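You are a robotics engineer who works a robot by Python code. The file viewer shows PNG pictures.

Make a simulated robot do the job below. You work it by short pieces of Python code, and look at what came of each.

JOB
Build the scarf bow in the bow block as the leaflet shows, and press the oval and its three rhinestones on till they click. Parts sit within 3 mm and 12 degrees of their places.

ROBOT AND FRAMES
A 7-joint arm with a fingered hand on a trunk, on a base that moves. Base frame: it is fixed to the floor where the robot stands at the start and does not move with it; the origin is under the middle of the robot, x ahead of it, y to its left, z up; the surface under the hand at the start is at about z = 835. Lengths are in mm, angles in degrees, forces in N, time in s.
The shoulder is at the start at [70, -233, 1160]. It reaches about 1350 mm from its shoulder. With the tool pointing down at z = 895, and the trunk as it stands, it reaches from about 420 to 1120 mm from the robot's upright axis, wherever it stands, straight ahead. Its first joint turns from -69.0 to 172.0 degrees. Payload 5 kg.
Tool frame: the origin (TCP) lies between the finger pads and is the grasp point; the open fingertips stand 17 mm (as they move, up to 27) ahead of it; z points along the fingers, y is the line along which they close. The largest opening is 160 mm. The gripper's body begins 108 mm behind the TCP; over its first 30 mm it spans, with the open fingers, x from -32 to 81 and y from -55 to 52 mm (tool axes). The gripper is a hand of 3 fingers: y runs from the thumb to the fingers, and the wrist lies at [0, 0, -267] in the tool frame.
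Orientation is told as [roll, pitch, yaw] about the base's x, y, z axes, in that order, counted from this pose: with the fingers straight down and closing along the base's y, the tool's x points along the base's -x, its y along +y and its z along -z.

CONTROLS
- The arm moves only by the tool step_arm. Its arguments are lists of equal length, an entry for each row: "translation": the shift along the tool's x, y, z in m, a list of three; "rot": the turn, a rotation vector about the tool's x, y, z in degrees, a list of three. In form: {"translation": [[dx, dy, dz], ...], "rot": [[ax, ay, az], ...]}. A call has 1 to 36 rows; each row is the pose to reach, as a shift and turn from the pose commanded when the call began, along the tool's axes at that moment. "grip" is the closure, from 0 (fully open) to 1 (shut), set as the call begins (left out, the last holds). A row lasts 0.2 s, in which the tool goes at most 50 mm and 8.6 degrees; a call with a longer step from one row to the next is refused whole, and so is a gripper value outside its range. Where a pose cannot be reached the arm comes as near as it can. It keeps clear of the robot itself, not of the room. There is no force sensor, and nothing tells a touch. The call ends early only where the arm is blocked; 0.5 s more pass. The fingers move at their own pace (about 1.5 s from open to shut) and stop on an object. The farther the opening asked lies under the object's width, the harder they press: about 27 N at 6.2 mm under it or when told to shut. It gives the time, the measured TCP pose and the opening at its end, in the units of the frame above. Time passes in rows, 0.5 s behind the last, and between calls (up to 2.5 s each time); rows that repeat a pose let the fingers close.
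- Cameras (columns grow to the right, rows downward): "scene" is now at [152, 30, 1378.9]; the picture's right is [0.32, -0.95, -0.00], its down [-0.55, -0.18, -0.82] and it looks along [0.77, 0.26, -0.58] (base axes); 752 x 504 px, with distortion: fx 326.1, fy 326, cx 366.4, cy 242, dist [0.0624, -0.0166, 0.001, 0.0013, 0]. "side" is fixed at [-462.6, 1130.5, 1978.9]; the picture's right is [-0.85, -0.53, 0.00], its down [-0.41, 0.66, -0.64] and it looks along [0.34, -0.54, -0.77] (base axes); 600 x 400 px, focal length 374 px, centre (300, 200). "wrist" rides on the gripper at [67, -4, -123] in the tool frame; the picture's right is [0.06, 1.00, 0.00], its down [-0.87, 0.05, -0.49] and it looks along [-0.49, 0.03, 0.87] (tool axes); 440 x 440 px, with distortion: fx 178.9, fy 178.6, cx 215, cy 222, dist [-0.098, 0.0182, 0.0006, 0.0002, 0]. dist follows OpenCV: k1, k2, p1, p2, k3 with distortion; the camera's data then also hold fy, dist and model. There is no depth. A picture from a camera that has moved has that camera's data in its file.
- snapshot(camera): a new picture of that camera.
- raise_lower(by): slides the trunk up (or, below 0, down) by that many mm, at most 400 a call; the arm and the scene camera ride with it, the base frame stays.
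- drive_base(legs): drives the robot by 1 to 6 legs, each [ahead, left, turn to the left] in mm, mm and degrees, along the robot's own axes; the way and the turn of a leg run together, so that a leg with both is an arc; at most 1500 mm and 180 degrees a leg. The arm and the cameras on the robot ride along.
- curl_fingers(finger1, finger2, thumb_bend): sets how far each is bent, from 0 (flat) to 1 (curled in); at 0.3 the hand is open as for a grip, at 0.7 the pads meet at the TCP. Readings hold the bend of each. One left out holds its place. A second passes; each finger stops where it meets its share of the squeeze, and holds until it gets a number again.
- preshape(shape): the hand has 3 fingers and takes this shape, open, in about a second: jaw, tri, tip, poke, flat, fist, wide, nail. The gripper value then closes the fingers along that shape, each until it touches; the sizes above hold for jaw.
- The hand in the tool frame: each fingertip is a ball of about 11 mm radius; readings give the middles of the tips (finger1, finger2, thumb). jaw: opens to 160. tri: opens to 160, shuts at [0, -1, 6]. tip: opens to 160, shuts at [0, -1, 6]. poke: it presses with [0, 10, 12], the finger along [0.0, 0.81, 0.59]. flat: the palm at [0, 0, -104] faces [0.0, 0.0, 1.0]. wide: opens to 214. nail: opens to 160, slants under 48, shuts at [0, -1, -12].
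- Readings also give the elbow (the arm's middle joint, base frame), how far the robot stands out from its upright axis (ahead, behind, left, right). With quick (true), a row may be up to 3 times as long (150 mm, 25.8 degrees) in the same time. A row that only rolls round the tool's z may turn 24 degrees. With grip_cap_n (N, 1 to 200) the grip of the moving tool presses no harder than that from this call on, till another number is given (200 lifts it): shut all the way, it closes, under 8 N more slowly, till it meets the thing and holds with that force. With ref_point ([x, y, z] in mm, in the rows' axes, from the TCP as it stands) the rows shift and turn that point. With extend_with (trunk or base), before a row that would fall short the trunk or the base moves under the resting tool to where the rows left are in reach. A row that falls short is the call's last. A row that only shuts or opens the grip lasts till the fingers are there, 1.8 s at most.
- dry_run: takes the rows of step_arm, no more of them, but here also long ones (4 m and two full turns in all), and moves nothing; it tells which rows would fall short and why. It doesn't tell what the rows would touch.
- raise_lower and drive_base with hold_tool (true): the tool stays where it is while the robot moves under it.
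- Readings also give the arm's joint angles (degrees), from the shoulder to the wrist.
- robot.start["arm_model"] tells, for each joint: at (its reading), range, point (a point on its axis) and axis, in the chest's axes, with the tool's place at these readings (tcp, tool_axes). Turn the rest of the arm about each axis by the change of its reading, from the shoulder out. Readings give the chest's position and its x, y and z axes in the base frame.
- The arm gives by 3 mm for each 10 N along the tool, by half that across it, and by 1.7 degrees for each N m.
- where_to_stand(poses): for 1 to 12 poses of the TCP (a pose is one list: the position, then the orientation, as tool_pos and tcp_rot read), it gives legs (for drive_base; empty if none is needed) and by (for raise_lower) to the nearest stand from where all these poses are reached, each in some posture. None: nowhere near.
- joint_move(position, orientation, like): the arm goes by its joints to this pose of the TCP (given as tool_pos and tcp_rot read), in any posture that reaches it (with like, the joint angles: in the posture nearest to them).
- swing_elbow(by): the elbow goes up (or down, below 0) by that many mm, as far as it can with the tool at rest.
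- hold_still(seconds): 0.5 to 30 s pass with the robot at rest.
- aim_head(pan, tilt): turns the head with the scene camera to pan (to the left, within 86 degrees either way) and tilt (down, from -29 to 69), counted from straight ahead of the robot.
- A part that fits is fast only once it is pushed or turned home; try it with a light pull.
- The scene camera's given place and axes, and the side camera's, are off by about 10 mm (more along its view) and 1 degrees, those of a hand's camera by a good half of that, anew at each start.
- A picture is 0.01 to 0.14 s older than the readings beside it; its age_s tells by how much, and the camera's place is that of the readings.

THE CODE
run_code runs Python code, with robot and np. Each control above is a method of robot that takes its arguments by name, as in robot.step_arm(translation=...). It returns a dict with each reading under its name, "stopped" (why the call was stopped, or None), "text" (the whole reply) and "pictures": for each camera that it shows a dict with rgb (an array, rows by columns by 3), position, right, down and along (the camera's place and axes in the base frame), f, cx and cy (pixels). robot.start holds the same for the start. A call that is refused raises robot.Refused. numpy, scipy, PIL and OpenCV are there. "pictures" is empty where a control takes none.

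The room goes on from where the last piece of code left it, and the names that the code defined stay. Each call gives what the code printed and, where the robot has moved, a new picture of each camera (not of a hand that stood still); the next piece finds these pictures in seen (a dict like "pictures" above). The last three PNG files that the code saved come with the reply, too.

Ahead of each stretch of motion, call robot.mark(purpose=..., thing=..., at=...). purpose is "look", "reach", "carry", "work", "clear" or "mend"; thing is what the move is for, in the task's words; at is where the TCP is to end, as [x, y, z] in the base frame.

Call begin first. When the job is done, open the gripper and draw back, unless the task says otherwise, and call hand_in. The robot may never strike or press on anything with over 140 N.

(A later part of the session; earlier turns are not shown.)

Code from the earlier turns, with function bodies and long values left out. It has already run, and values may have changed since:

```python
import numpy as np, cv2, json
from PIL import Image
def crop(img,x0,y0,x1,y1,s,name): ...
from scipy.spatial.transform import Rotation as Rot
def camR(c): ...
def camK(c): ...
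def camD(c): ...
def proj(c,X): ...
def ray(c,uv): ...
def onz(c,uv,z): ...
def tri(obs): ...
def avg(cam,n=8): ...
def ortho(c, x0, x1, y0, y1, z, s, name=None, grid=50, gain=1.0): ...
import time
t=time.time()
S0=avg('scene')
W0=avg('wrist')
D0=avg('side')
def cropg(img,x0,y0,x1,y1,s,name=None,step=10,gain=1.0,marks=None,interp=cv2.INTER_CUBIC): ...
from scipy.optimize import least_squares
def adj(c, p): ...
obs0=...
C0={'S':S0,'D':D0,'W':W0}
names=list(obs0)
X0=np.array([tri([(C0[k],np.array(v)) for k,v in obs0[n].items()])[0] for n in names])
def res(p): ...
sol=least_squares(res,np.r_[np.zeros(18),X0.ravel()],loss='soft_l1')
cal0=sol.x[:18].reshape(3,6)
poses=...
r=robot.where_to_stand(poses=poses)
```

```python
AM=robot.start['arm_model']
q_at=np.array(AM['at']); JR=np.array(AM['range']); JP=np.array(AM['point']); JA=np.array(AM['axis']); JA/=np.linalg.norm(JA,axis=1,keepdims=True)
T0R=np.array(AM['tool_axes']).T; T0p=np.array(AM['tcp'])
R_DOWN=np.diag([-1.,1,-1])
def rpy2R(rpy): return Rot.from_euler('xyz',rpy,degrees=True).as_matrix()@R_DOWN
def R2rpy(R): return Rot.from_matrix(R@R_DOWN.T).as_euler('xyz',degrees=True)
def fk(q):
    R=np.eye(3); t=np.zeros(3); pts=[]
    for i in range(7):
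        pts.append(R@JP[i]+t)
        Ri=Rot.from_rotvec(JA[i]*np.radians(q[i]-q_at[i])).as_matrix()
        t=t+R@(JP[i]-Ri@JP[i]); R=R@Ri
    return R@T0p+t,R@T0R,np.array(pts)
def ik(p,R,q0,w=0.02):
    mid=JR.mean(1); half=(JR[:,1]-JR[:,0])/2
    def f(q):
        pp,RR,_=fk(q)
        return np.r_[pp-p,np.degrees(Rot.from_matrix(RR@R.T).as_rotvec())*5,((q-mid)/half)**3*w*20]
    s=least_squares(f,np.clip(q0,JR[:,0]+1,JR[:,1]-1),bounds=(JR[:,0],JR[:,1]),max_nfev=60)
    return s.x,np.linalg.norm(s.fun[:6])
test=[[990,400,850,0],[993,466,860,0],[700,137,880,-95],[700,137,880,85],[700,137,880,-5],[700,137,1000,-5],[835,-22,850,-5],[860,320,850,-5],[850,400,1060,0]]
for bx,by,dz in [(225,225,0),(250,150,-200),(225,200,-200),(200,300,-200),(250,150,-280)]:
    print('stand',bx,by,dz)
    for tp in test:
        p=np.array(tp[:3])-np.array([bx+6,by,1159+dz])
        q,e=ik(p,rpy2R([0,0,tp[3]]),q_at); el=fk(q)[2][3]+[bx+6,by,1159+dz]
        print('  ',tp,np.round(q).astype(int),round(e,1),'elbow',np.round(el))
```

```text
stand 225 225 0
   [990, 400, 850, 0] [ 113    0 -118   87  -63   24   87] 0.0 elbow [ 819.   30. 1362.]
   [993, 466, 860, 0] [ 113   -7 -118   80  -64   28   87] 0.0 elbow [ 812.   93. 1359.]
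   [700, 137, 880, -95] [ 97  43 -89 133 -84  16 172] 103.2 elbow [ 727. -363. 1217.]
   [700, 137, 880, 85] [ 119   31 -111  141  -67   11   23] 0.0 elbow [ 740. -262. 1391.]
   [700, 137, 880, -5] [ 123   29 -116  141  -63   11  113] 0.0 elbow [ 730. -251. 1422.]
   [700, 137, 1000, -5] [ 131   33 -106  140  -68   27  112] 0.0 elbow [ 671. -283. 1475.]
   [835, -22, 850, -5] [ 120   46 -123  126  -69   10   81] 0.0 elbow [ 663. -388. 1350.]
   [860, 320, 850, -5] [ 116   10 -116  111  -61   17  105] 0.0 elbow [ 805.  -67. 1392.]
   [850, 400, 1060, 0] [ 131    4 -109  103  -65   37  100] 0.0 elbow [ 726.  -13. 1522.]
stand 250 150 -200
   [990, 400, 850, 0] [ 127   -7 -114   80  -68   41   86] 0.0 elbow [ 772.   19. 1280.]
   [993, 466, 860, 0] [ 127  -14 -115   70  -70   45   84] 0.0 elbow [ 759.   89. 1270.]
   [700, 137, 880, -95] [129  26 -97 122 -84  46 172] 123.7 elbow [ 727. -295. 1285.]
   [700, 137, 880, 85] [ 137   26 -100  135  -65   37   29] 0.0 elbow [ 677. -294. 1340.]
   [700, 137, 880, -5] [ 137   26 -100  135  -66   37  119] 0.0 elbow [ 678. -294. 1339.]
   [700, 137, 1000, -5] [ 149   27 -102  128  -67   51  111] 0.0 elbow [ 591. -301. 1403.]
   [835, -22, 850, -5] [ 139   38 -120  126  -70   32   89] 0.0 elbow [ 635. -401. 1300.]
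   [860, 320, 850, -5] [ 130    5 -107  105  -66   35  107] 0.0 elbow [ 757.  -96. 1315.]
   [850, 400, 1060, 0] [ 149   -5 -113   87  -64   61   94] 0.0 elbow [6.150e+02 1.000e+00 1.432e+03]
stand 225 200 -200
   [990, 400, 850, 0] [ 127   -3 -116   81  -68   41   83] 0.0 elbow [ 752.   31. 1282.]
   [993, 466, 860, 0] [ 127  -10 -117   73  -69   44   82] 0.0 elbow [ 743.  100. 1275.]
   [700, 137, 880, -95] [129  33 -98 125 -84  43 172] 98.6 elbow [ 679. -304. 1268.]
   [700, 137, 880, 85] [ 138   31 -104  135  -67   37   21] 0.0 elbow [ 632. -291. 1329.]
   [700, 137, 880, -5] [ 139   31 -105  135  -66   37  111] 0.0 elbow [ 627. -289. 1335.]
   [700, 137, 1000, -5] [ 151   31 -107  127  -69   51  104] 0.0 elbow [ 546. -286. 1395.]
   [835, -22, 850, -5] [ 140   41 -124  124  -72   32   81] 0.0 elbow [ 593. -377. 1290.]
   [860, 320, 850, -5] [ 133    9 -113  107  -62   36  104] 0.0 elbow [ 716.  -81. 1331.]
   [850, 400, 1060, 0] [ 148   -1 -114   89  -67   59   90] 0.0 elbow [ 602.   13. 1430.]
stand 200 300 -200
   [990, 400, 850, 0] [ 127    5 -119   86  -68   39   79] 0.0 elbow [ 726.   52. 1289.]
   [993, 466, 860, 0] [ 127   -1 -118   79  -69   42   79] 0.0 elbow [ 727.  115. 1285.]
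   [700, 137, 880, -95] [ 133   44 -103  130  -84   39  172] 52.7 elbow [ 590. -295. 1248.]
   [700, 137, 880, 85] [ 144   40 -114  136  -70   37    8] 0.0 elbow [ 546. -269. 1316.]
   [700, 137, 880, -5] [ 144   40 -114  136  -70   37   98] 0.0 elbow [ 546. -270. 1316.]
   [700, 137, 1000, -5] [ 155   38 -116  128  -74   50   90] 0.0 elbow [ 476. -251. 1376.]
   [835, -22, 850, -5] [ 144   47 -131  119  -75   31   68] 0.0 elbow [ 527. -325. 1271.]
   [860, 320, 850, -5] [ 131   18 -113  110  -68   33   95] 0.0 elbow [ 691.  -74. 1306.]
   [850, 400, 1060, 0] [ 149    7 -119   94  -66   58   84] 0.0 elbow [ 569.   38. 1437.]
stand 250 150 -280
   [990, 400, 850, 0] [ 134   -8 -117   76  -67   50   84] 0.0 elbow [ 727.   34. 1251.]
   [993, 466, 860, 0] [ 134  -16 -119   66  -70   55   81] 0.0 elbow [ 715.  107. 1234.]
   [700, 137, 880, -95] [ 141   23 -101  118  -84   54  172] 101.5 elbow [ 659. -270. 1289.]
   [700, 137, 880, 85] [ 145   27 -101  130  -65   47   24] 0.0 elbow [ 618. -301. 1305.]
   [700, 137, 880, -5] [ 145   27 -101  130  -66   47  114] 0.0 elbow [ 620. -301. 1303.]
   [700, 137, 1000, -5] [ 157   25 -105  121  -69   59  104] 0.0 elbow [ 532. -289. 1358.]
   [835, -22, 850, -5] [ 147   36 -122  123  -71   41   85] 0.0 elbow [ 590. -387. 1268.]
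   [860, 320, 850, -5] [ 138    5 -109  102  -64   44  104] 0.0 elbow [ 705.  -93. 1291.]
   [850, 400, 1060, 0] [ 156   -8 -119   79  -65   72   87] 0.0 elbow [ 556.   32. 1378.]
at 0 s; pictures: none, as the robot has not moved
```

```python
LOG=[]
def show(r):
    print({k:r[k] for k in ('stopped','time_s','tool_pos','tcp_rot','opening','shape','bend','fingertips','joint angles','robot x, y, heading','chest position') if k in r})
    global CUR
    if 'tool_pos' in r: CUR=r
robot.mark(purpose='reach',thing='stand at the table for the clip and the bow block',at=[792,116,1083])
r=robot.drive_base(legs=[[230,210,0]],hold_tool=True); show(r)
if not r['stopped']:
    r=robot.raise_lower(by=-200,hold_tool=True); show(r)
    r=robot.aim_head(pan=3,tilt=28); show(r)
```

```text
{'stopped': None, 'time_s': 7.1, 'tool_pos': [796.5, 113.9, 1081.5], 'tcp_rot': [0.2, 0.2, 0.1], 'opening': 159.8, 'shape': 'jaw', 'bend': [0.3, 0.3, 0.3], 'fingertips': [[14.9, 89.4, 7.4], [-14.3, 90.9, 6.8], [-0.5, -92.0, 4.8]], 'joint angles': [126.6, 33.9, -96.1, 125.5, -84.1, 32.9, 91.7], 'robot x, y, heading': [232.2, 204.1, 0.1], 'chest position': [238.5, 203.4, 1159.3]}
{'stopped': None, 'time_s': 10.7, 'tool_pos': [796.4, 113.9, 1081.9], 'tcp_rot': [0.2, 0.2, 0.1], 'opening': 159.8, 'shape': 'jaw', 'bend': [0.3, 0.3, 0.3], 'fingertips': [[14.9, 89.4, 7.4], [-14.3, 90.9, 6.8], [-0.5, -92.0, 4.8]], 'joint angles': [151.5, 28.2, -109.9, 111.1, -83.6, 53.5, 76.1], 'robot x, y, heading': [232.1, 204.1, 0.1], 'chest position': [236.4, 202.7, 960.6]}
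{'stopped': None, 'time_s': 11.9, 'tool_pos': [796.4, 113.9, 1081.7], 'tcp_rot': [0.2, 0.2, 0.1], 'opening': 159.8, 'shape': 'jaw', 'bend': [0.3, 0.3, 0.3], 'fingertips': [[14.9, 89.4, 7.4], [-14.3, 90.9, 6.8], [-0.5, -92.0, 4.8]], 'joint angles': [151.5, 28.2, -109.9, 111.2, -83.6, 53.5, 76.2], 'robot x, y, heading': [232.1, 204.1, 0.1], 'chest position': [236.4, 202.7, 960.6]}
at 12 s; pictures: scene, wrist, side
```

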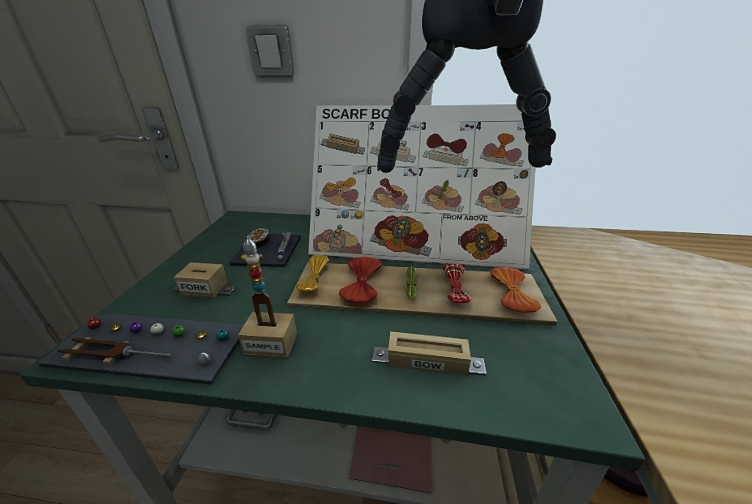

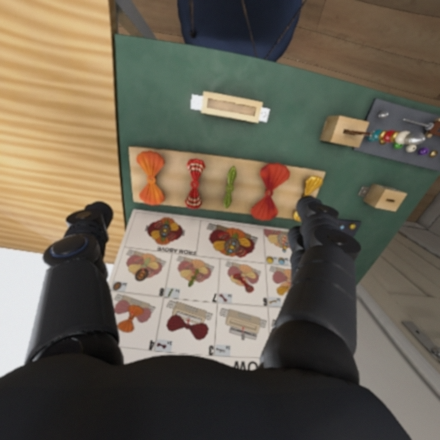

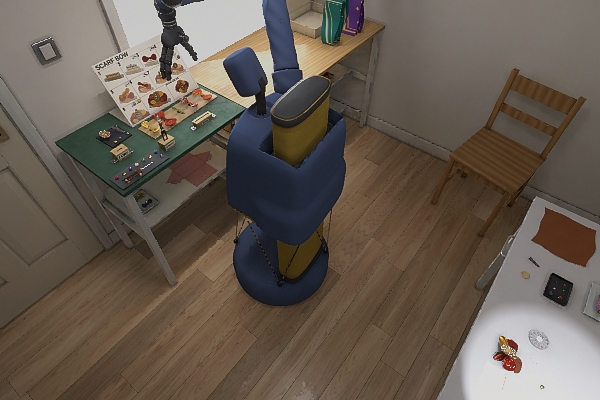

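```python
S1=avg('scene',10); W1=avg('wrist',8); D1=avg('side',4)
print({k:v for k,v in S1.items() if k not in('rgb','f32')})
cropg(S1,300,100,545,272,6.5,'a.png',0,1.5,interp=cv2.INTER_LANCZOS4)
cropg(S1,220,215,390,320,9,'b.png',20,1.5,interp=cv2.INTER_LANCZOS4)
cropg(S1,360,250,565,385,7.5,'c.png',20,1.4,interp=cv2.INTER_LANCZOS4)
```

```text
{'position': array([ 391.7,  208.5, 1192.6]), 'right': array([ 0.0532, -0.9986, -0.0033]), 'down': array([-0.4714, -0.0222, -0.8816]), 'along': array([ 0.8803,  0.0484, -0.4719]), 'f': 326.1, 'cx': 366.4, 'cy': 242.0, 'fy': 326.0, 'dist': array([ 0.0624, -0.0166,  0.001 ,  0.0013,  0.    ]), 'model': 'radial', 'age_s': 0.032}
at 12 s; pictures: a.png, b.png, c.png
```

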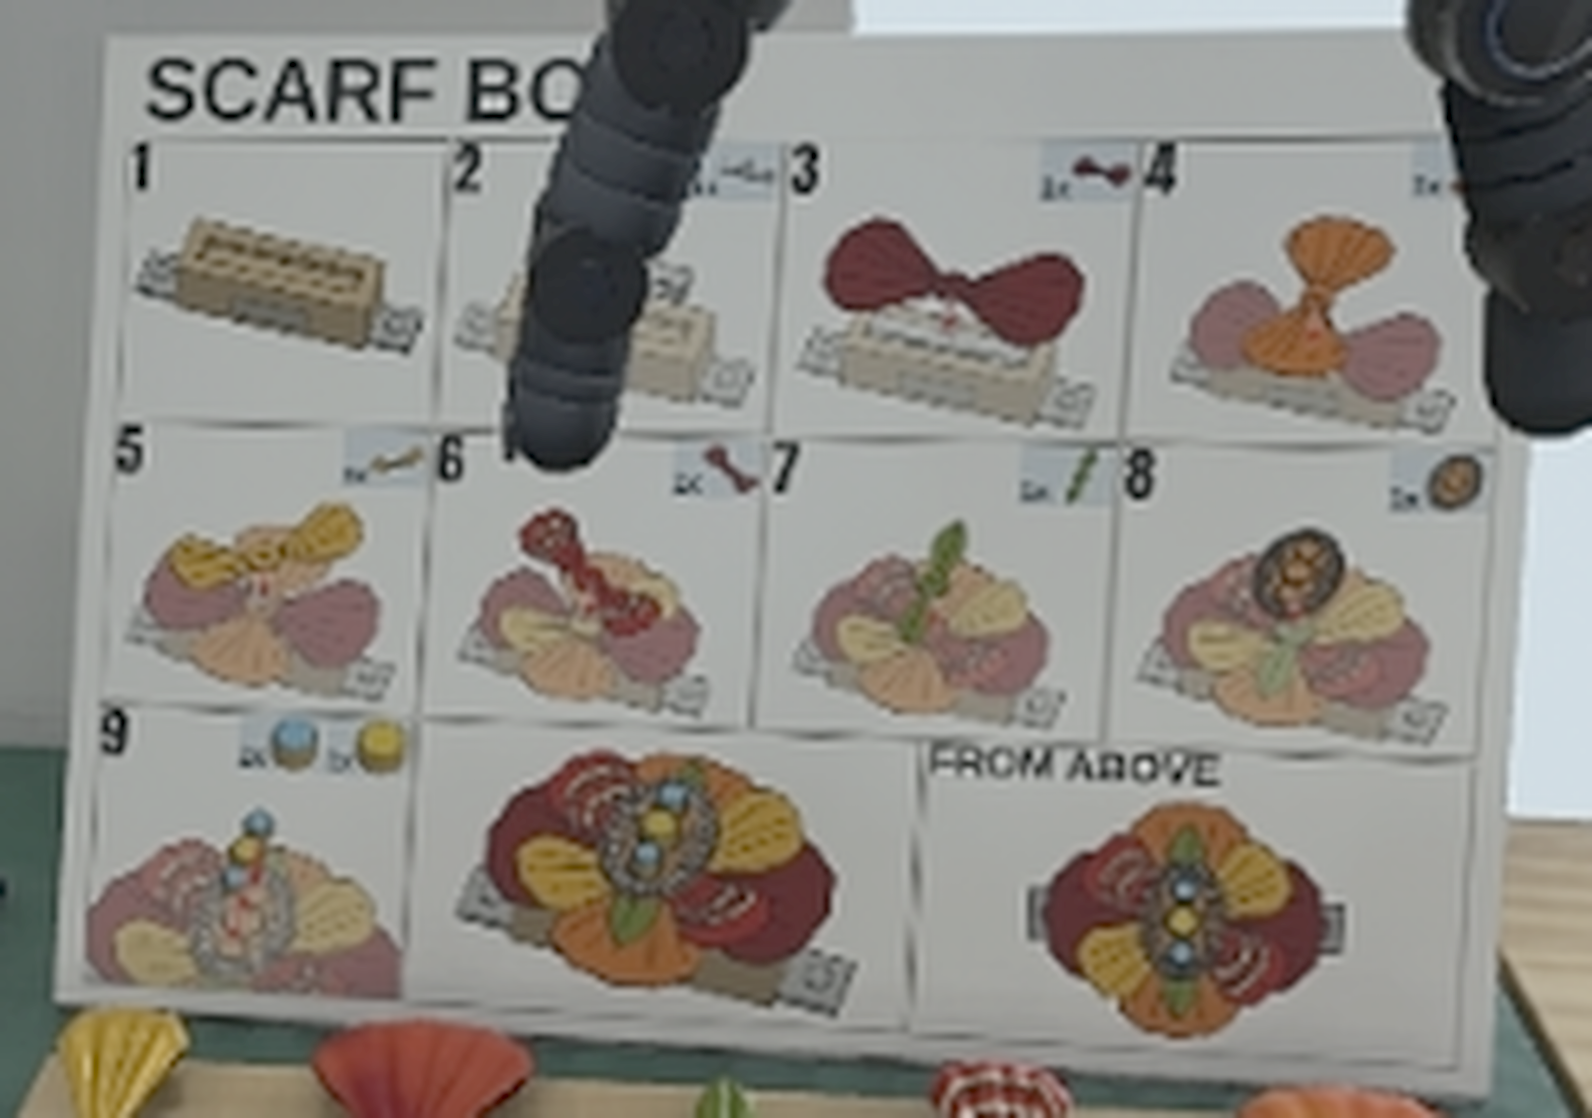

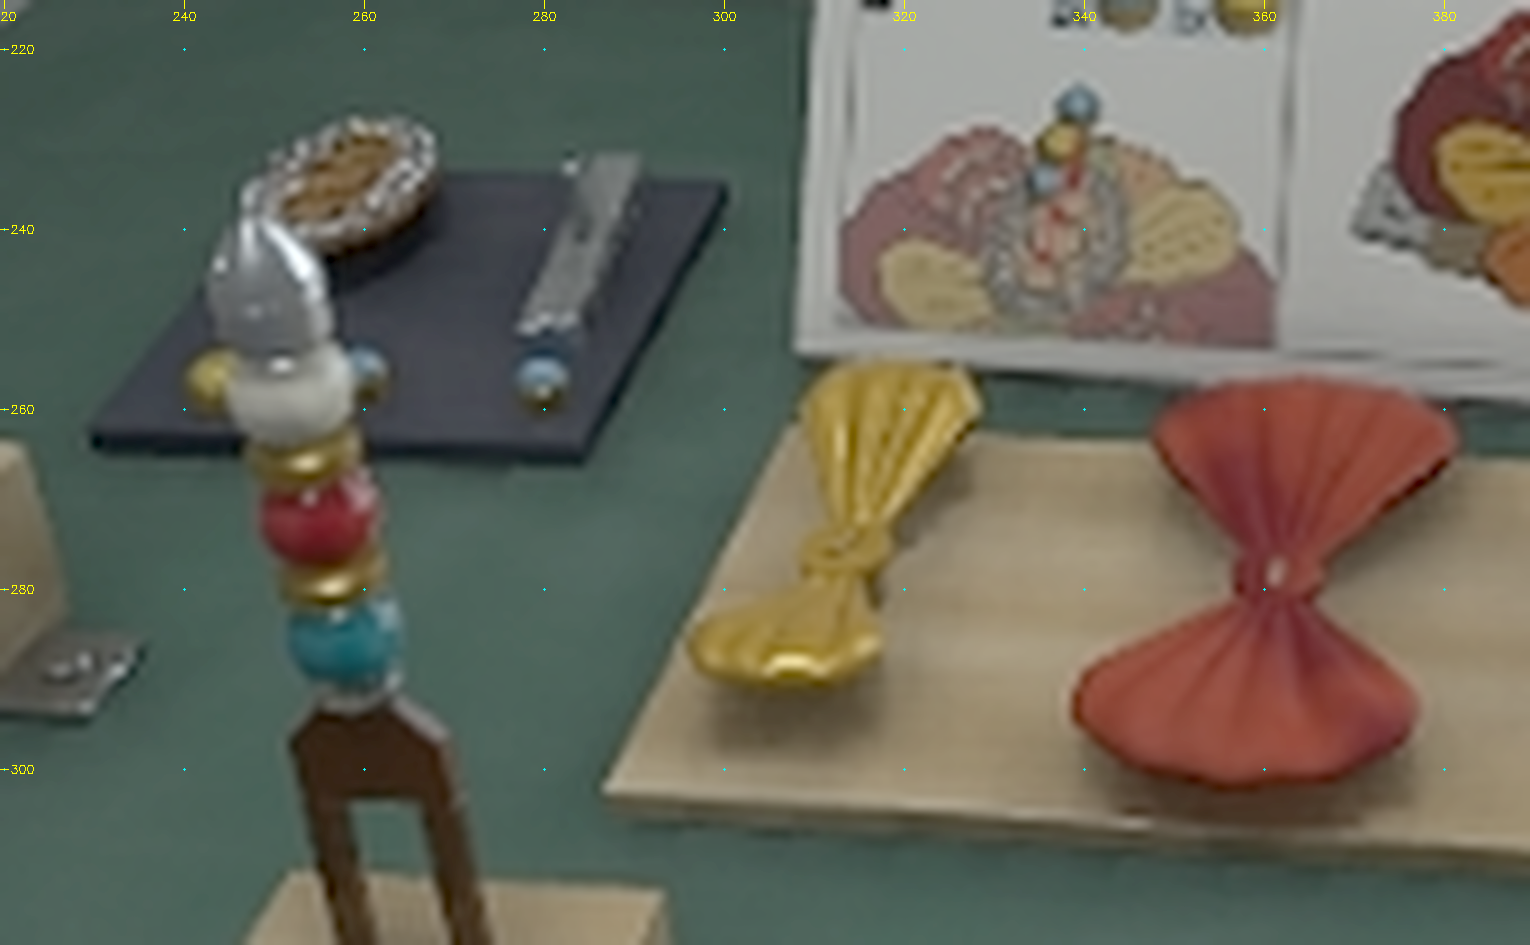

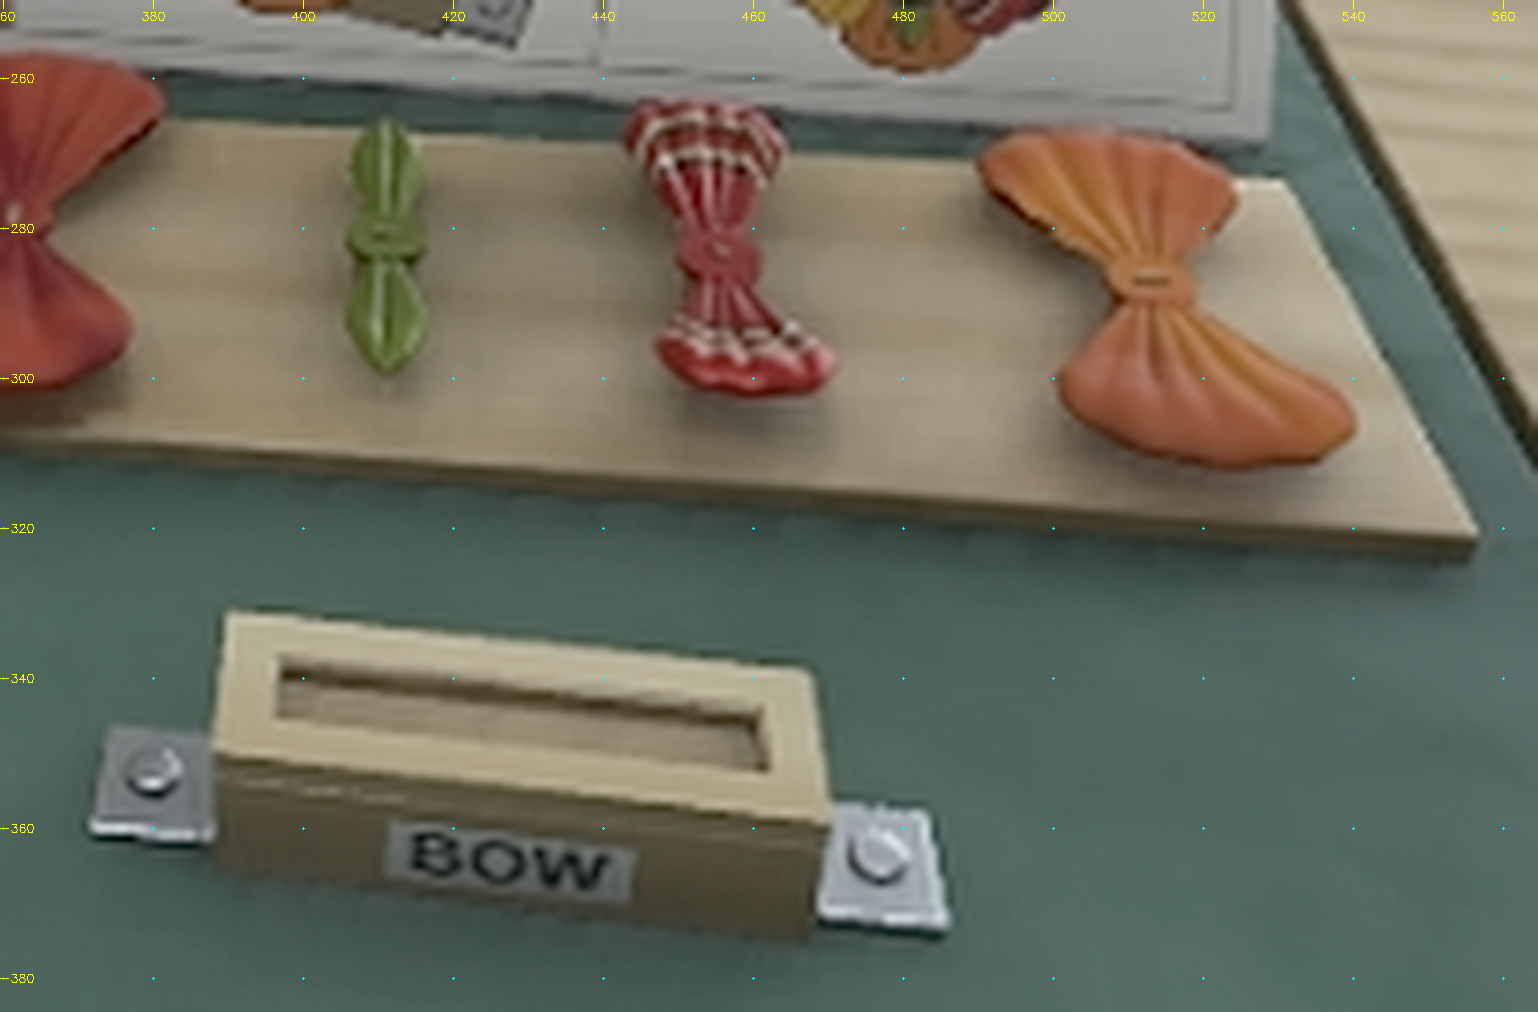

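```python
from scipy.ndimage import gaussian_filter, map_coordinates
from scipy.sparse import lil_matrix
IM={'S0':('S',S0),'S1':('S',S1),'W0':('W',W0),'W1':('W',W1),'D0':('D',D0)}
CAL={'S':cal0[0].copy(),'D':cal0[1].copy(),'W':cal0[2].copy()}
DP={k:np.zeros(6) for k in IM}
def cam(n):
    t,c=IM[n]; return adj(adj(c,DP.get(n,np.zeros(6))),CAL[t])
OBS={}  # name -> {img:(u,v,sigma)}
PT={}
for n,o in obs0.items():
    OBS[n]={k+'0':(v[0],v[1],1.0) for k,v in o.items()}
for n,x in zip(names,sol.x[18:].reshape(-1,3)): PT[n]=x
def cpx(x0,y0,s,px,py): return (x0+(px+.5)/s-.5,y0+(py+.5)/s-.5)
def add(n,img,uv,sg=0.4): OBS.setdefault(n,{})[img]=(uv[0],uv[1],sg)
add('lTL','S1',cpx(300,100,6.5,106,36)); add('lBL','S1',cpx(220,215,9,795,352)); add('lBR','S1',cpx(360,250,7.5,1270,143))
add('bFL','S1',cpx(220,215,9,604,793)); add('bFR','S1',cpx(360,250,7.5,1479,535)); add('bBR','S1',cpx(360,250,7.5,1283,180))
add('kFL','S1',cpx(360,250,7.5,212,751)); add('kBL','S1',cpx(360,250,7.5,227,611)); add('kBR','S1',cpx(360,250,7.5,810,671))
add('blu2','S1',cpx(220,215,9,543,380)); add('yel','S1',cpx(220,215,9,215,375),1); add('oval','S1',cpx(220,215,9,340,178),1)
EXTRA=[]
def BA(verbose=True,pn=(0.4,0.08)):
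    global PT
    ims=list(IM); pts=[n for n in OBS if len(OBS[n])>=2]
    for n in pts:
        if n not in PT: PT[n]=tri([(cam(i),np.array(o[:2])) for i,o in OBS[n].items()])[0]
    ix={n:i for i,n in enumerate(pts)}
    byim={i:[n for n in pts if i in OBS[n]] for i in ims}
    idx={i:np.array([ix[n] for n in byim[i]],int) for i in ims}
    ob={i:np.array([OBS[n][i] for n in byim[i]]).reshape(-1,3) for i in ims}
    nb=18+6*len(ims)
    def res(p):
        cal={k:p[6*j:6*j+6] for j,k in enumerate('SDW')}; X=p[nb:].reshape(-1,3); r=[]
        for j,i in enumerate(ims):
            t,c=IM[i]; dp=p[18+6*j:24+6*j]
            if len(idx[i]):
                e=((proj(adj(adj(c,dp),cal[t]),X[idx[i]])-ob[i][:,:2])/ob[i][:,2:]).ravel()
                r.append(np.sign(e)*np.sqrt(2*4*(np.sqrt(1+e*e/4)-1)))
            k=PN.get(i,1.0)
            r.append(dp/np.array([pn[0]]*3+[pn[1]]*3)/k)
        r.append(p[:18]/np.array([8,8,14,.9,.9,.9]*2+[4,4,8,.5,.5,.5]))
        P_={n:X[ix[n]] for n in pts}
        for f in EXTRA: r.append(np.atleast_1d(f(P_)))
        return np.concatenate(r)
    p=np.r_[np.concatenate([CAL[k] for k in 'SDW']),np.concatenate([DP.get(i,np.zeros(6)) for i in ims]),np.concatenate([PT[n] for n in pts])]
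    s=least_squares(res,p,method='lm',max_nfev=8*len(p))
    p=s.x
    for j,k in enumerate('SDW'): CAL[k]=p[6*j:6*j+6]
    for j,i in enumerate(ims): DP[i]=p[18+6*j:24+6*j]
    for n in pts: PT[n]=p[nb:].reshape(-1,3)[ix[n]]
    if verbose:
        sd=np.sqrt(np.diag(np.linalg.pinv(s.jac.T@s.jac)))
        for j,k in enumerate('SDW'): print(k,np.round(CAL[k],2),'+-',np.round(sd[6*j:6*j+6],2))
        for i in ims:
            if len(idx[i]):
                e=proj(cam(i),np.array([PT[n] for n in byim[i]]))-ob[i][:,:2]
                print(i,len(e),'med',np.round(np.median(np.linalg.norm(e,axis=1)),2),'dp',np.round(DP[i],2))
    return s
PN={'S0':3,'W0':3,'D0':0.01}
EXTRA=[lambda P:[(P[n][2]-P['lBL'][2])/2 for n in ('tFL','tBL','tFR','lBR')], lambda P:[(P['lBL'][2]-835)/8], lambda P:[(P['bFL'][2]-P['bFR'][2])/.5,(P['bBR'][2]-P['bFR'][2])/.5]]
s=BA()
for n in PT: print(n,np.round(PT[n],1))
```

```text
S [10.63  6.04  4.61 -1.56 -0.18  0.85] +- [4.46 4.76 5.87 0.35 0.36 0.28]
D [-0.68 -2.8   3.56  0.42  0.3  -0.2 ] +- [ 7.51  7.42 12.17  0.27  0.28  0.36]
W [ 4.09 -0.26 -5.8  -0.03  0.01  0.4 ] +- [3.49 3.57 5.21 0.44 0.38 0.38]
S0 16 med 0.37 dp [ 0.23  0.15 -0.29 -0.06 -0.   -0.01]
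S1 12 med 0.05 dp [ 0.   -0.    0.04 -0.01 -0.    0.01]
W0 10 med 0.28 dp [ 0.37 -0.02 -0.13 -0.01  0.    0.09]
D0 16 med 0.45 dp [-0. -0.  0.  0.  0. -0.]
lTL [1099.2  335.7 1097.7]
lBL [956.6 351.9 833.8]
lBR [911.8 -69.4 835. ]
pin [ 715.8  352.8 1005.4]
tFL [664.4 655.3 833.2]
tBL [1171.7  607.2  833.2]
tFR [591.5 -56.5 832.6]
bFL [797.1 352.6 840.3]
bFR [770.4 -54.1 840.3]
bBR [888.7 -62.7 840.3]
kFL [685.2 191.1 862.8]
kBL [717.4 188.1 862.4]
kBR [706.6  88.6 863.3]
yel [923.7 469.8 847.5]
blu1 [923.9 439.9 849.8]
blu2 [923.4 398.5 847.3]
oval [994.6 465.4 857.5]
at 12 s; pictures: none, as the robot has not moved
```

```python
from scipy.spatial.transform import Slerp
def meas(r=None):
    r=r or CUR; return np.array(r['tool_pos'],float),rpy2R(r['tcp_rot'])
def plan(wps,v=42,w=7.5,rnd=40,start=None):
    # wps: list of (pos,rpy or R); smooth path from the present pose, eased at both ends
    p0,R0=start or meas()
    Ps=[p0]+[np.array(a,float) for a,_ in wps]
    Rs=[R0]+[(rpy2R(b) if np.ndim(b)==1 else b) for _,b in wps]
    cost=[max(np.linalg.norm(Ps[i+1]-Ps[i])/v,np.degrees(Rot.from_matrix(Rs[i+1]@Rs[i].T).magnitude())/w,1e-3) for i in range(len(wps))]
    T=np.r_[0,np.cumsum(cost)]; N=600; t=np.linspace(0,T[-1],N)
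    P=np.stack([np.interp(t,T,[p[k] for p in Ps]) for k in range(3)],1)
    Q=Slerp(T,Rot.from_matrix(Rs))(np.clip(t,0,T[-1])).as_quat()
    for i in range(1,N):
        if Q[i]@Q[i-1]<0: Q[i]*=-1
    if len(wps)>1 and rnd>0:
        h=int(min(N//2-2,max(1,rnd/v/T[-1]*N)))
        def sm(A):
            B=np.r_[2*A[0]-A[h:0:-1],A,2*A[-1]-A[-2:-h-2:-1]]
            k=np.ones(2*h+1)/(2*h+1); return np.stack([np.convolve(B[:,j],k,'valid') for j in range(A.shape[1])],1)
        P=sm(P); Q=sm(Q)
    L=T[-1]; ta=min(2.5,np.sqrt(2.5*L)); n=int(np.ceil(max(L+ta,2*ta if L<2.5 else 0,1)))
    if L<0.12: n=1
    u=np.linspace(0,1,2001); fa=min(.5,ta/n); vel=np.minimum(1,np.minimum(u,1-u)/fa+1e-6); s=np.cumsum(vel); s=(s-s[0])/(s[-1]-s[0])
    si=np.interp(np.arange(1,n+1)/n,u,s)*(N-1)
    Pr=np.stack([np.interp(si,np.arange(N),P[:,k]) for k in range(3)],1)
    Qr=np.stack([np.interp(si,np.arange(N),Q[:,k]) for k in range(4)],1)
    tr=(Pr-p0)@R0/1000.
    ro=np.degrees((Rot.from_matrix(R0).inv()*Rot.from_quat(Qr)).as_rotvec())
    return tr.tolist(),ro.tolist()
def go(wps,grip=None,cap=None,dry=False,hold=0,**kw):
    tr,ro=plan(wps,**kw)
    tr+= [tr[-1]]*hold; ro+=[ro[-1]]*hold
    if dry:
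        r=robot.dry_run(translation=tr,rot=ro); print(len(tr),'rows:',r['text']); return r
    a={}
    if grip is not None: a['grip']=grip
    if cap is not None: a['grip_cap_n']=cap
    r=robot.step_arm(translation=tr,rot=ro,**a); print(len(tr),'rows'); show(r); LOG.append({k:v for k,v in r.items() if k!='pictures'}); return r
wp=[([850,290,1050],[0,0,-3]),([910,405,965],[0,0,-5])]
d=go(wp,dry=True)
robot.mark(purpose='reach',thing='clip',at=[910,405,965])
r=robot.preshape(shape='tip'); show(r)
r=go(wp,grip=0.75)
```

```text
11 rows: every row is in reach
fingertips at the last pose, as now bent (base frame): [[902.0, 495.0, 958.0], [932.0, 492.0, 958.0], [901.0, 312.0, 960.0]]
{'stopped': None, 'time_s': 12.8, 'tool_pos': [796.4, 113.9, 1081.6], 'tcp_rot': [0.2, 0.2, 0.1], 'opening': 159.8, 'shape': 'tip', 'bend': [0.3, 0.3, 0.3], 'fingertips': [[14.9, 89.4, 7.4], [-14.3, 90.9, 6.8], [-0.5, -92.0, 4.8]], 'joint angles': [151.5, 28.2, -109.9, 111.2, -83.6, 53.5, 76.2], 'robot x, y, heading': [232.1, 204.1, 0.1], 'chest position': [236.4, 202.7, 960.6]}
11 rows
{'stopped': None, 'time_s': 15.4, 'tool_pos': [908.0, 403.4, 965.2], 'tcp_rot': [-0.1, -0.2, -5.0], 'opening': 36.1, 'shape': 'tip', 'bend': [0.63, 0.63, 0.61], 'fingertips': [[15.1, 25.3, 4.8], [-14.3, 24.5, 5.0], [-0.2, -26.1, 2.7]], 'joint angles': [138.7, -0.6, -112.2, 89.2, -68.3, 48.5, 94.6], 'robot x, y, heading': [232.1, 204.1, 0.1], 'chest position': [237.6, 205.4, 959.3]}
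at 15 s; pictures: scene, wrist, side
```

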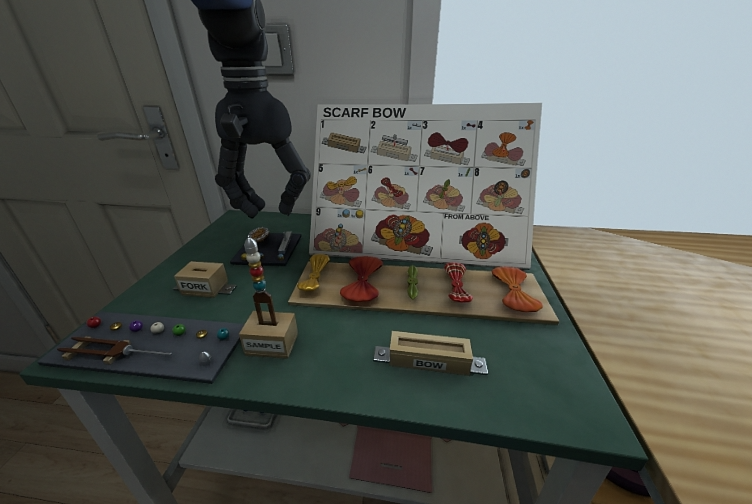

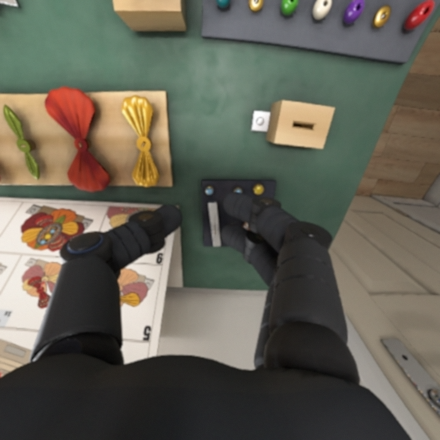

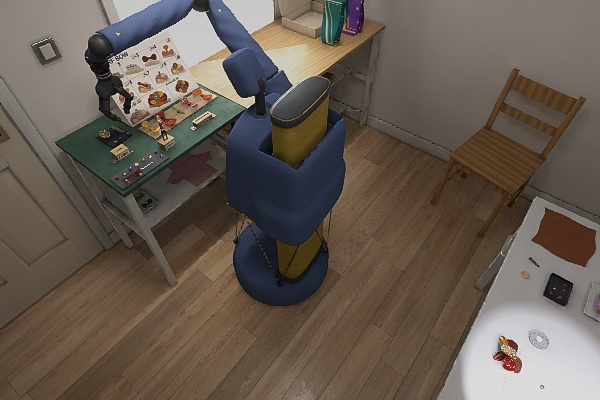

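```python
S2=avg('scene',10); W2=avg('wrist',10); R2=CUR
IM['S2']=('S',S2); IM['W2']=('W',W2)
cropg(S2,312,115,480,165,9.5,'a.png',0,1.5,interp=cv2.INTER_LANCZOS4)
cropg(W2,150,150,300,300,9,'b.png',20,1.5,interp=cv2.INTER_LANCZOS4)
cropg(S2,205,130,335,275,9,'c.png',20,1.8,interp=cv2.INTER_LANCZOS4)
```

```text
at 15 s; pictures: a.png, b.png, c.png
```

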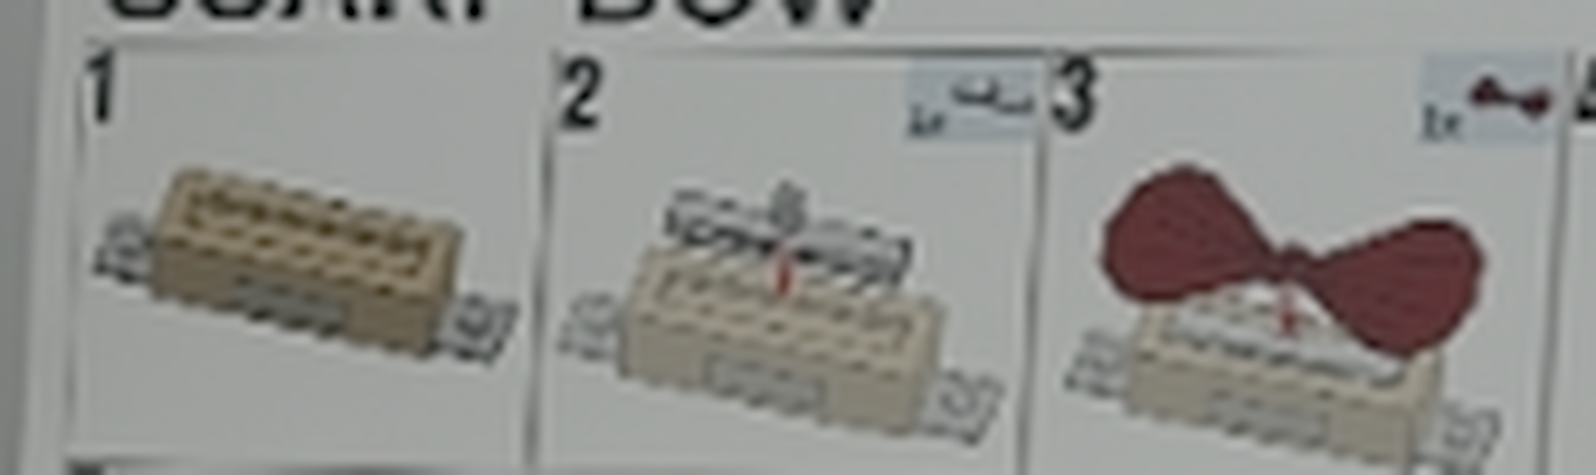

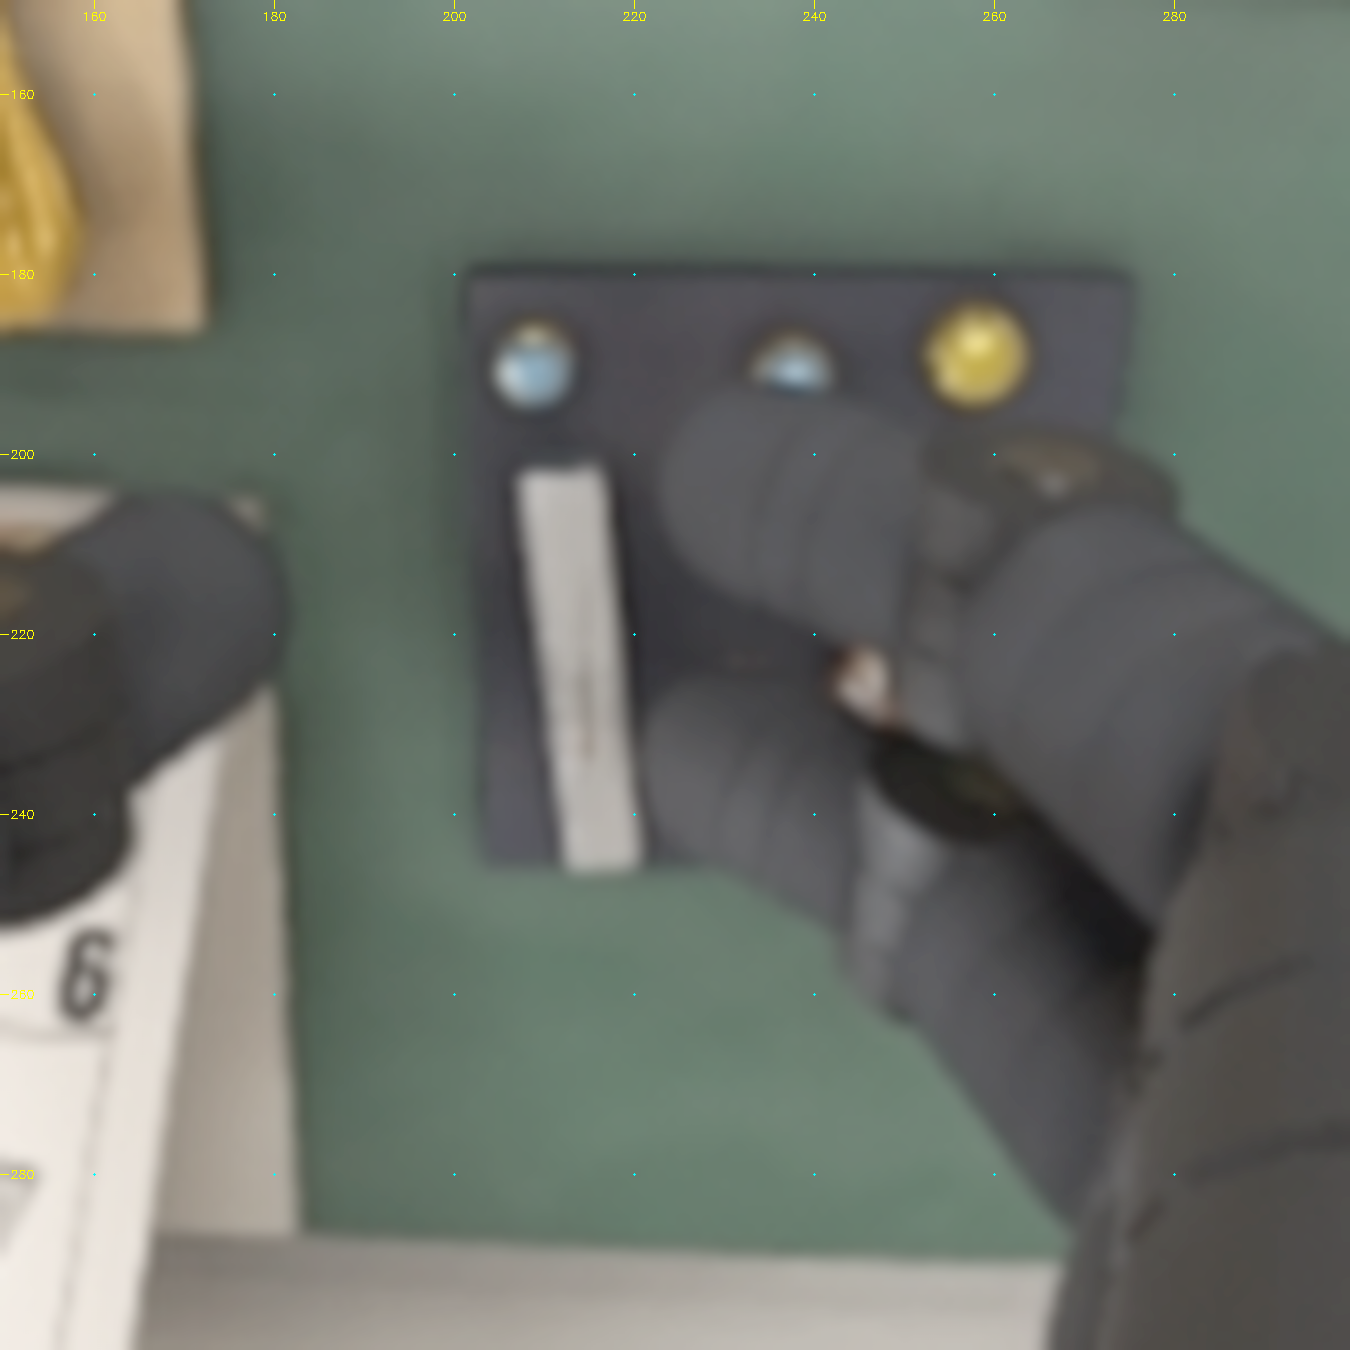

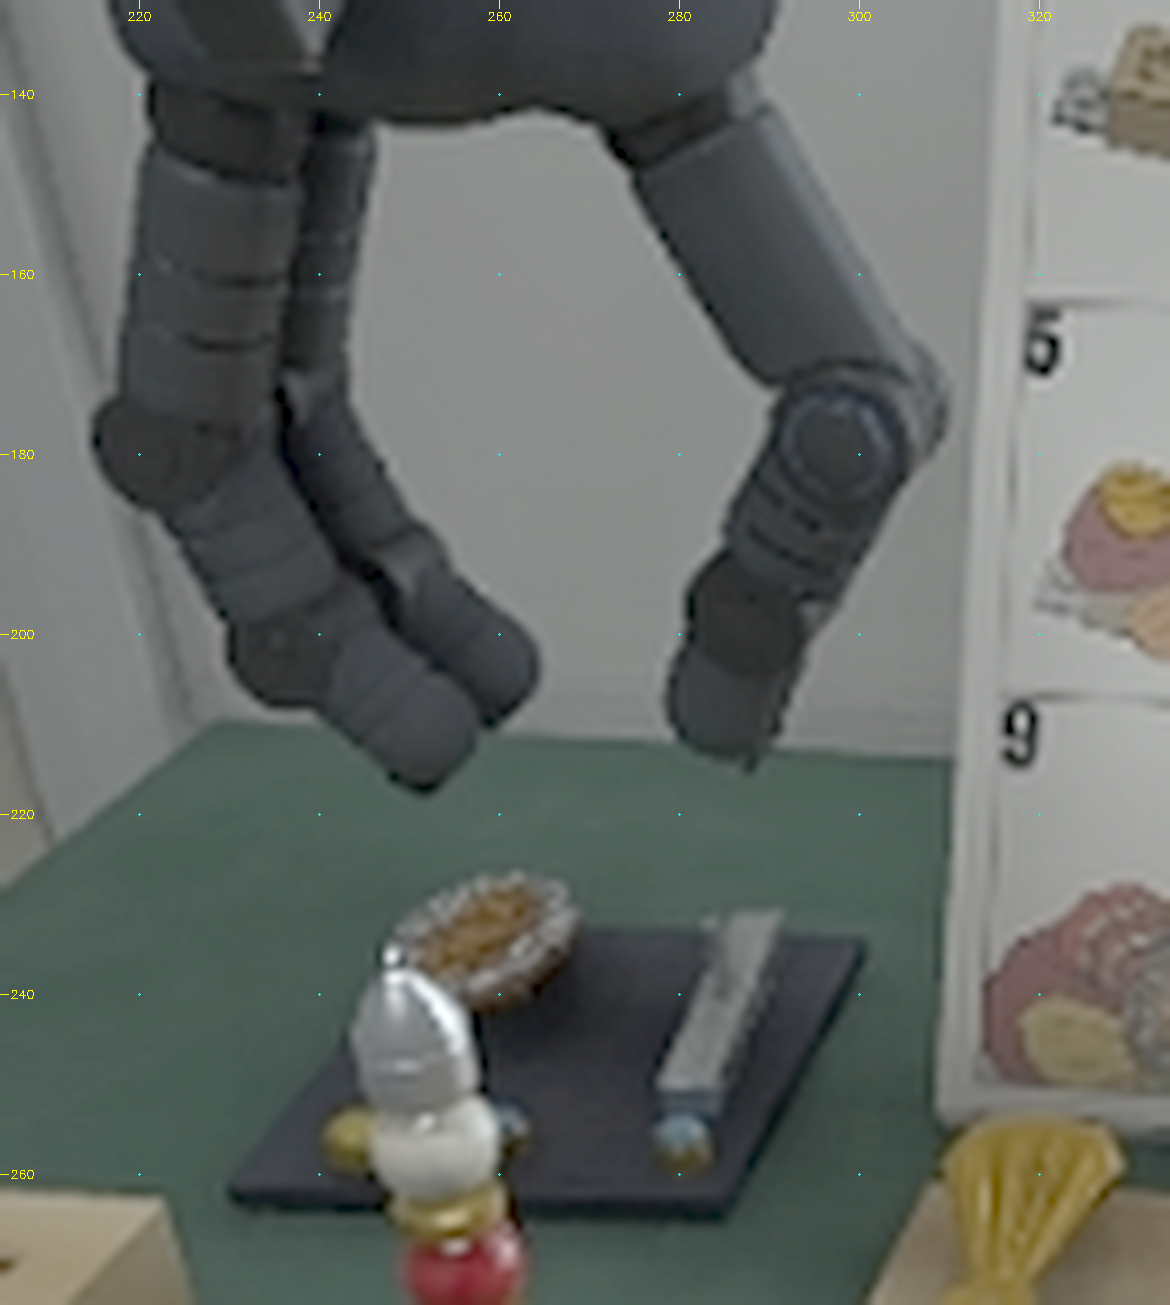

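```python
def samp(c,X,order=3):
    uv=proj(c,X); img=c.get('f32',c['rgb']).astype(np.float32)
    return cv2.remap(img,uv[...,0].astype(np.float32),uv[...,1].astype(np.float32),cv2.INTER_CUBIC,borderMode=cv2.BORDER_CONSTANT,borderValue=0)
def onplane(c,uv,P0,N):
    d=ray(c,uv); t=((P0-c['position'])@N)/(d@N); return np.squeeze(c['position']+d*t[:,None])
def match(A,B,uvA,P0,N,h=14,srch=8,res=.5,blur=1.2):
    a,b=cam(A),cam(B); X=onplane(a,uvA,P0,N)
    e1=np.cross(N,[1,0.01,0.3]); e1/=np.linalg.norm(e1); e2=np.cross(N,e1)
    def grid(h):
        g=np.arange(-int(h/res),int(h/res)+1)*res; return X+g[None,:,None]*e1+g[:,None,None]*e2
    ga,gb=grid(h+4),grid(h+srch+4)
    ub=proj(b,gb); H,W=b['rgb'].shape[:2]
    if ub[...,0].min()<1 or ub[...,1].min()<1 or ub[...,0].max()>W-2 or ub[...,1].max()>H-2: return None,0
    k=int(4/res)
    def prep(p):
        p=np.log(np.maximum(p,0)+20); p=gaussian_filter(p,(blur/res,blur/res,0))[k:-k,k:-k]; return np.ascontiguousarray(p.astype(np.float32))
    pa,pb=prep(samp(a,ga)),prep(samp(b,gb))
    m=cv2.matchTemplate(pb,pa,cv2.TM_CCOEFF_NORMED); j,i=np.unravel_index(m.argmax(),m.shape)
    if min(i,j)<1 or i>m.shape[1]-2 or j>m.shape[0]-2: return None,0
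    g=np.array([m[j,i+1]-m[j,i-1],m[j+1,i]-m[j-1,i]])/2
    Hh=np.array([[m[j,i+1]+m[j,i-1]-2*m[j,i],(m[j+1,i+1]+m[j-1,i-1]-m[j+1,i-1]-m[j-1,i+1])/4],[0,m[j+1,i]+m[j-1,i]-2*m[j,i]]]); Hh[1,0]=Hh[0,1]
    d=-np.linalg.solve(Hh,g); c0=(m.shape[0]-1)/2
    if np.abs(d).max()>1.5: return None,0
    Xb=X+(i+d[0]-c0)*res*e1+(j+d[1]-c0)*res*e2
    return proj(b,Xb),m[j,i]
def leafplane():
    L=[n for n in PT if n.startswith('L')]
    A=np.array([PT[n] for n in (L if len(L)>8 else ['lTL','lBL','lBR'])]); c=A.mean(0); N=np.linalg.svd(A-c)[2][-1]; return c,N*np.sign(N[2])
LP={}
Lc,LN=leafplane(); print(Lc,LN)
g=cv2.cvtColor(S2['rgb'],cv2.COLOR_RGB2GRAY); mask=np.zeros_like(g); cv2.fillPoly(mask,[np.array([[324,112],[533,111],[521,255],[318,246]])],255)
fp=cv2.goodFeaturesToTrack(cv2.GaussianBlur(g,(0,0),1.0),60,0.03,14,mask=mask,blockSize=7).reshape(-1,2)
print(len(fp))
for i,uv in enumerate(fp): LP['L%d'%i]=uv; add('L%d'%i,'S2',uv,0.15); PT['L%d'%i]=onplane(cam('S2'),uv,Lc,LN)
def matchleaf(B,thr=.88,sg=.3):
    Lc,LN=leafplane(); k=0
    for n,uv in LP.items():
        OBS[n].pop(B,None)
        u,sc=match('S2',B,uv,Lc,LN,h=16,srch=10,blur=1.8)
        if u is not None and sc>thr: add(n,B,u,sg); k+=1
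    print(B,'leaf matches',k)
for B in ('S0','S1','W0','W1','W2','D0'): matchleaf(B,sg=.15 if B=='S1' else .3)
pr=np.array([proj(cam('W2'),PT[n]) for n in PT if not n.startswith('L')])
def tips(r):
    p,R=meas(r); return p+np.array(r['fingertips'])@R.T
cropg(W2,0,0,440,300,3.6,'a.png',20,1.2,marks=np.r_[pr,proj(cam('W2'),tips(R2)),[OBS[n]['W2'][:2] for n in LP if 'W2' in OBS[n]]])
cropg(S2,160,90,570,390,3.8,'b.png',20,1.5,marks=np.r_[proj(cam('S2'),np.array([PT[n] for n in PT])),proj(cam('S2'),tips(R2))])
```

```text
[989.22144831 206.06758026 922.17023117] [-0.87351691  0.0942892   0.47757486]
60
S0 leaf matches 48
S1 leaf matches 54
W0 leaf matches 45
W1 leaf matches 45
W2 leaf matches 9
D0 leaf matches 46
at 15 s; pictures: a.png, b.png
```

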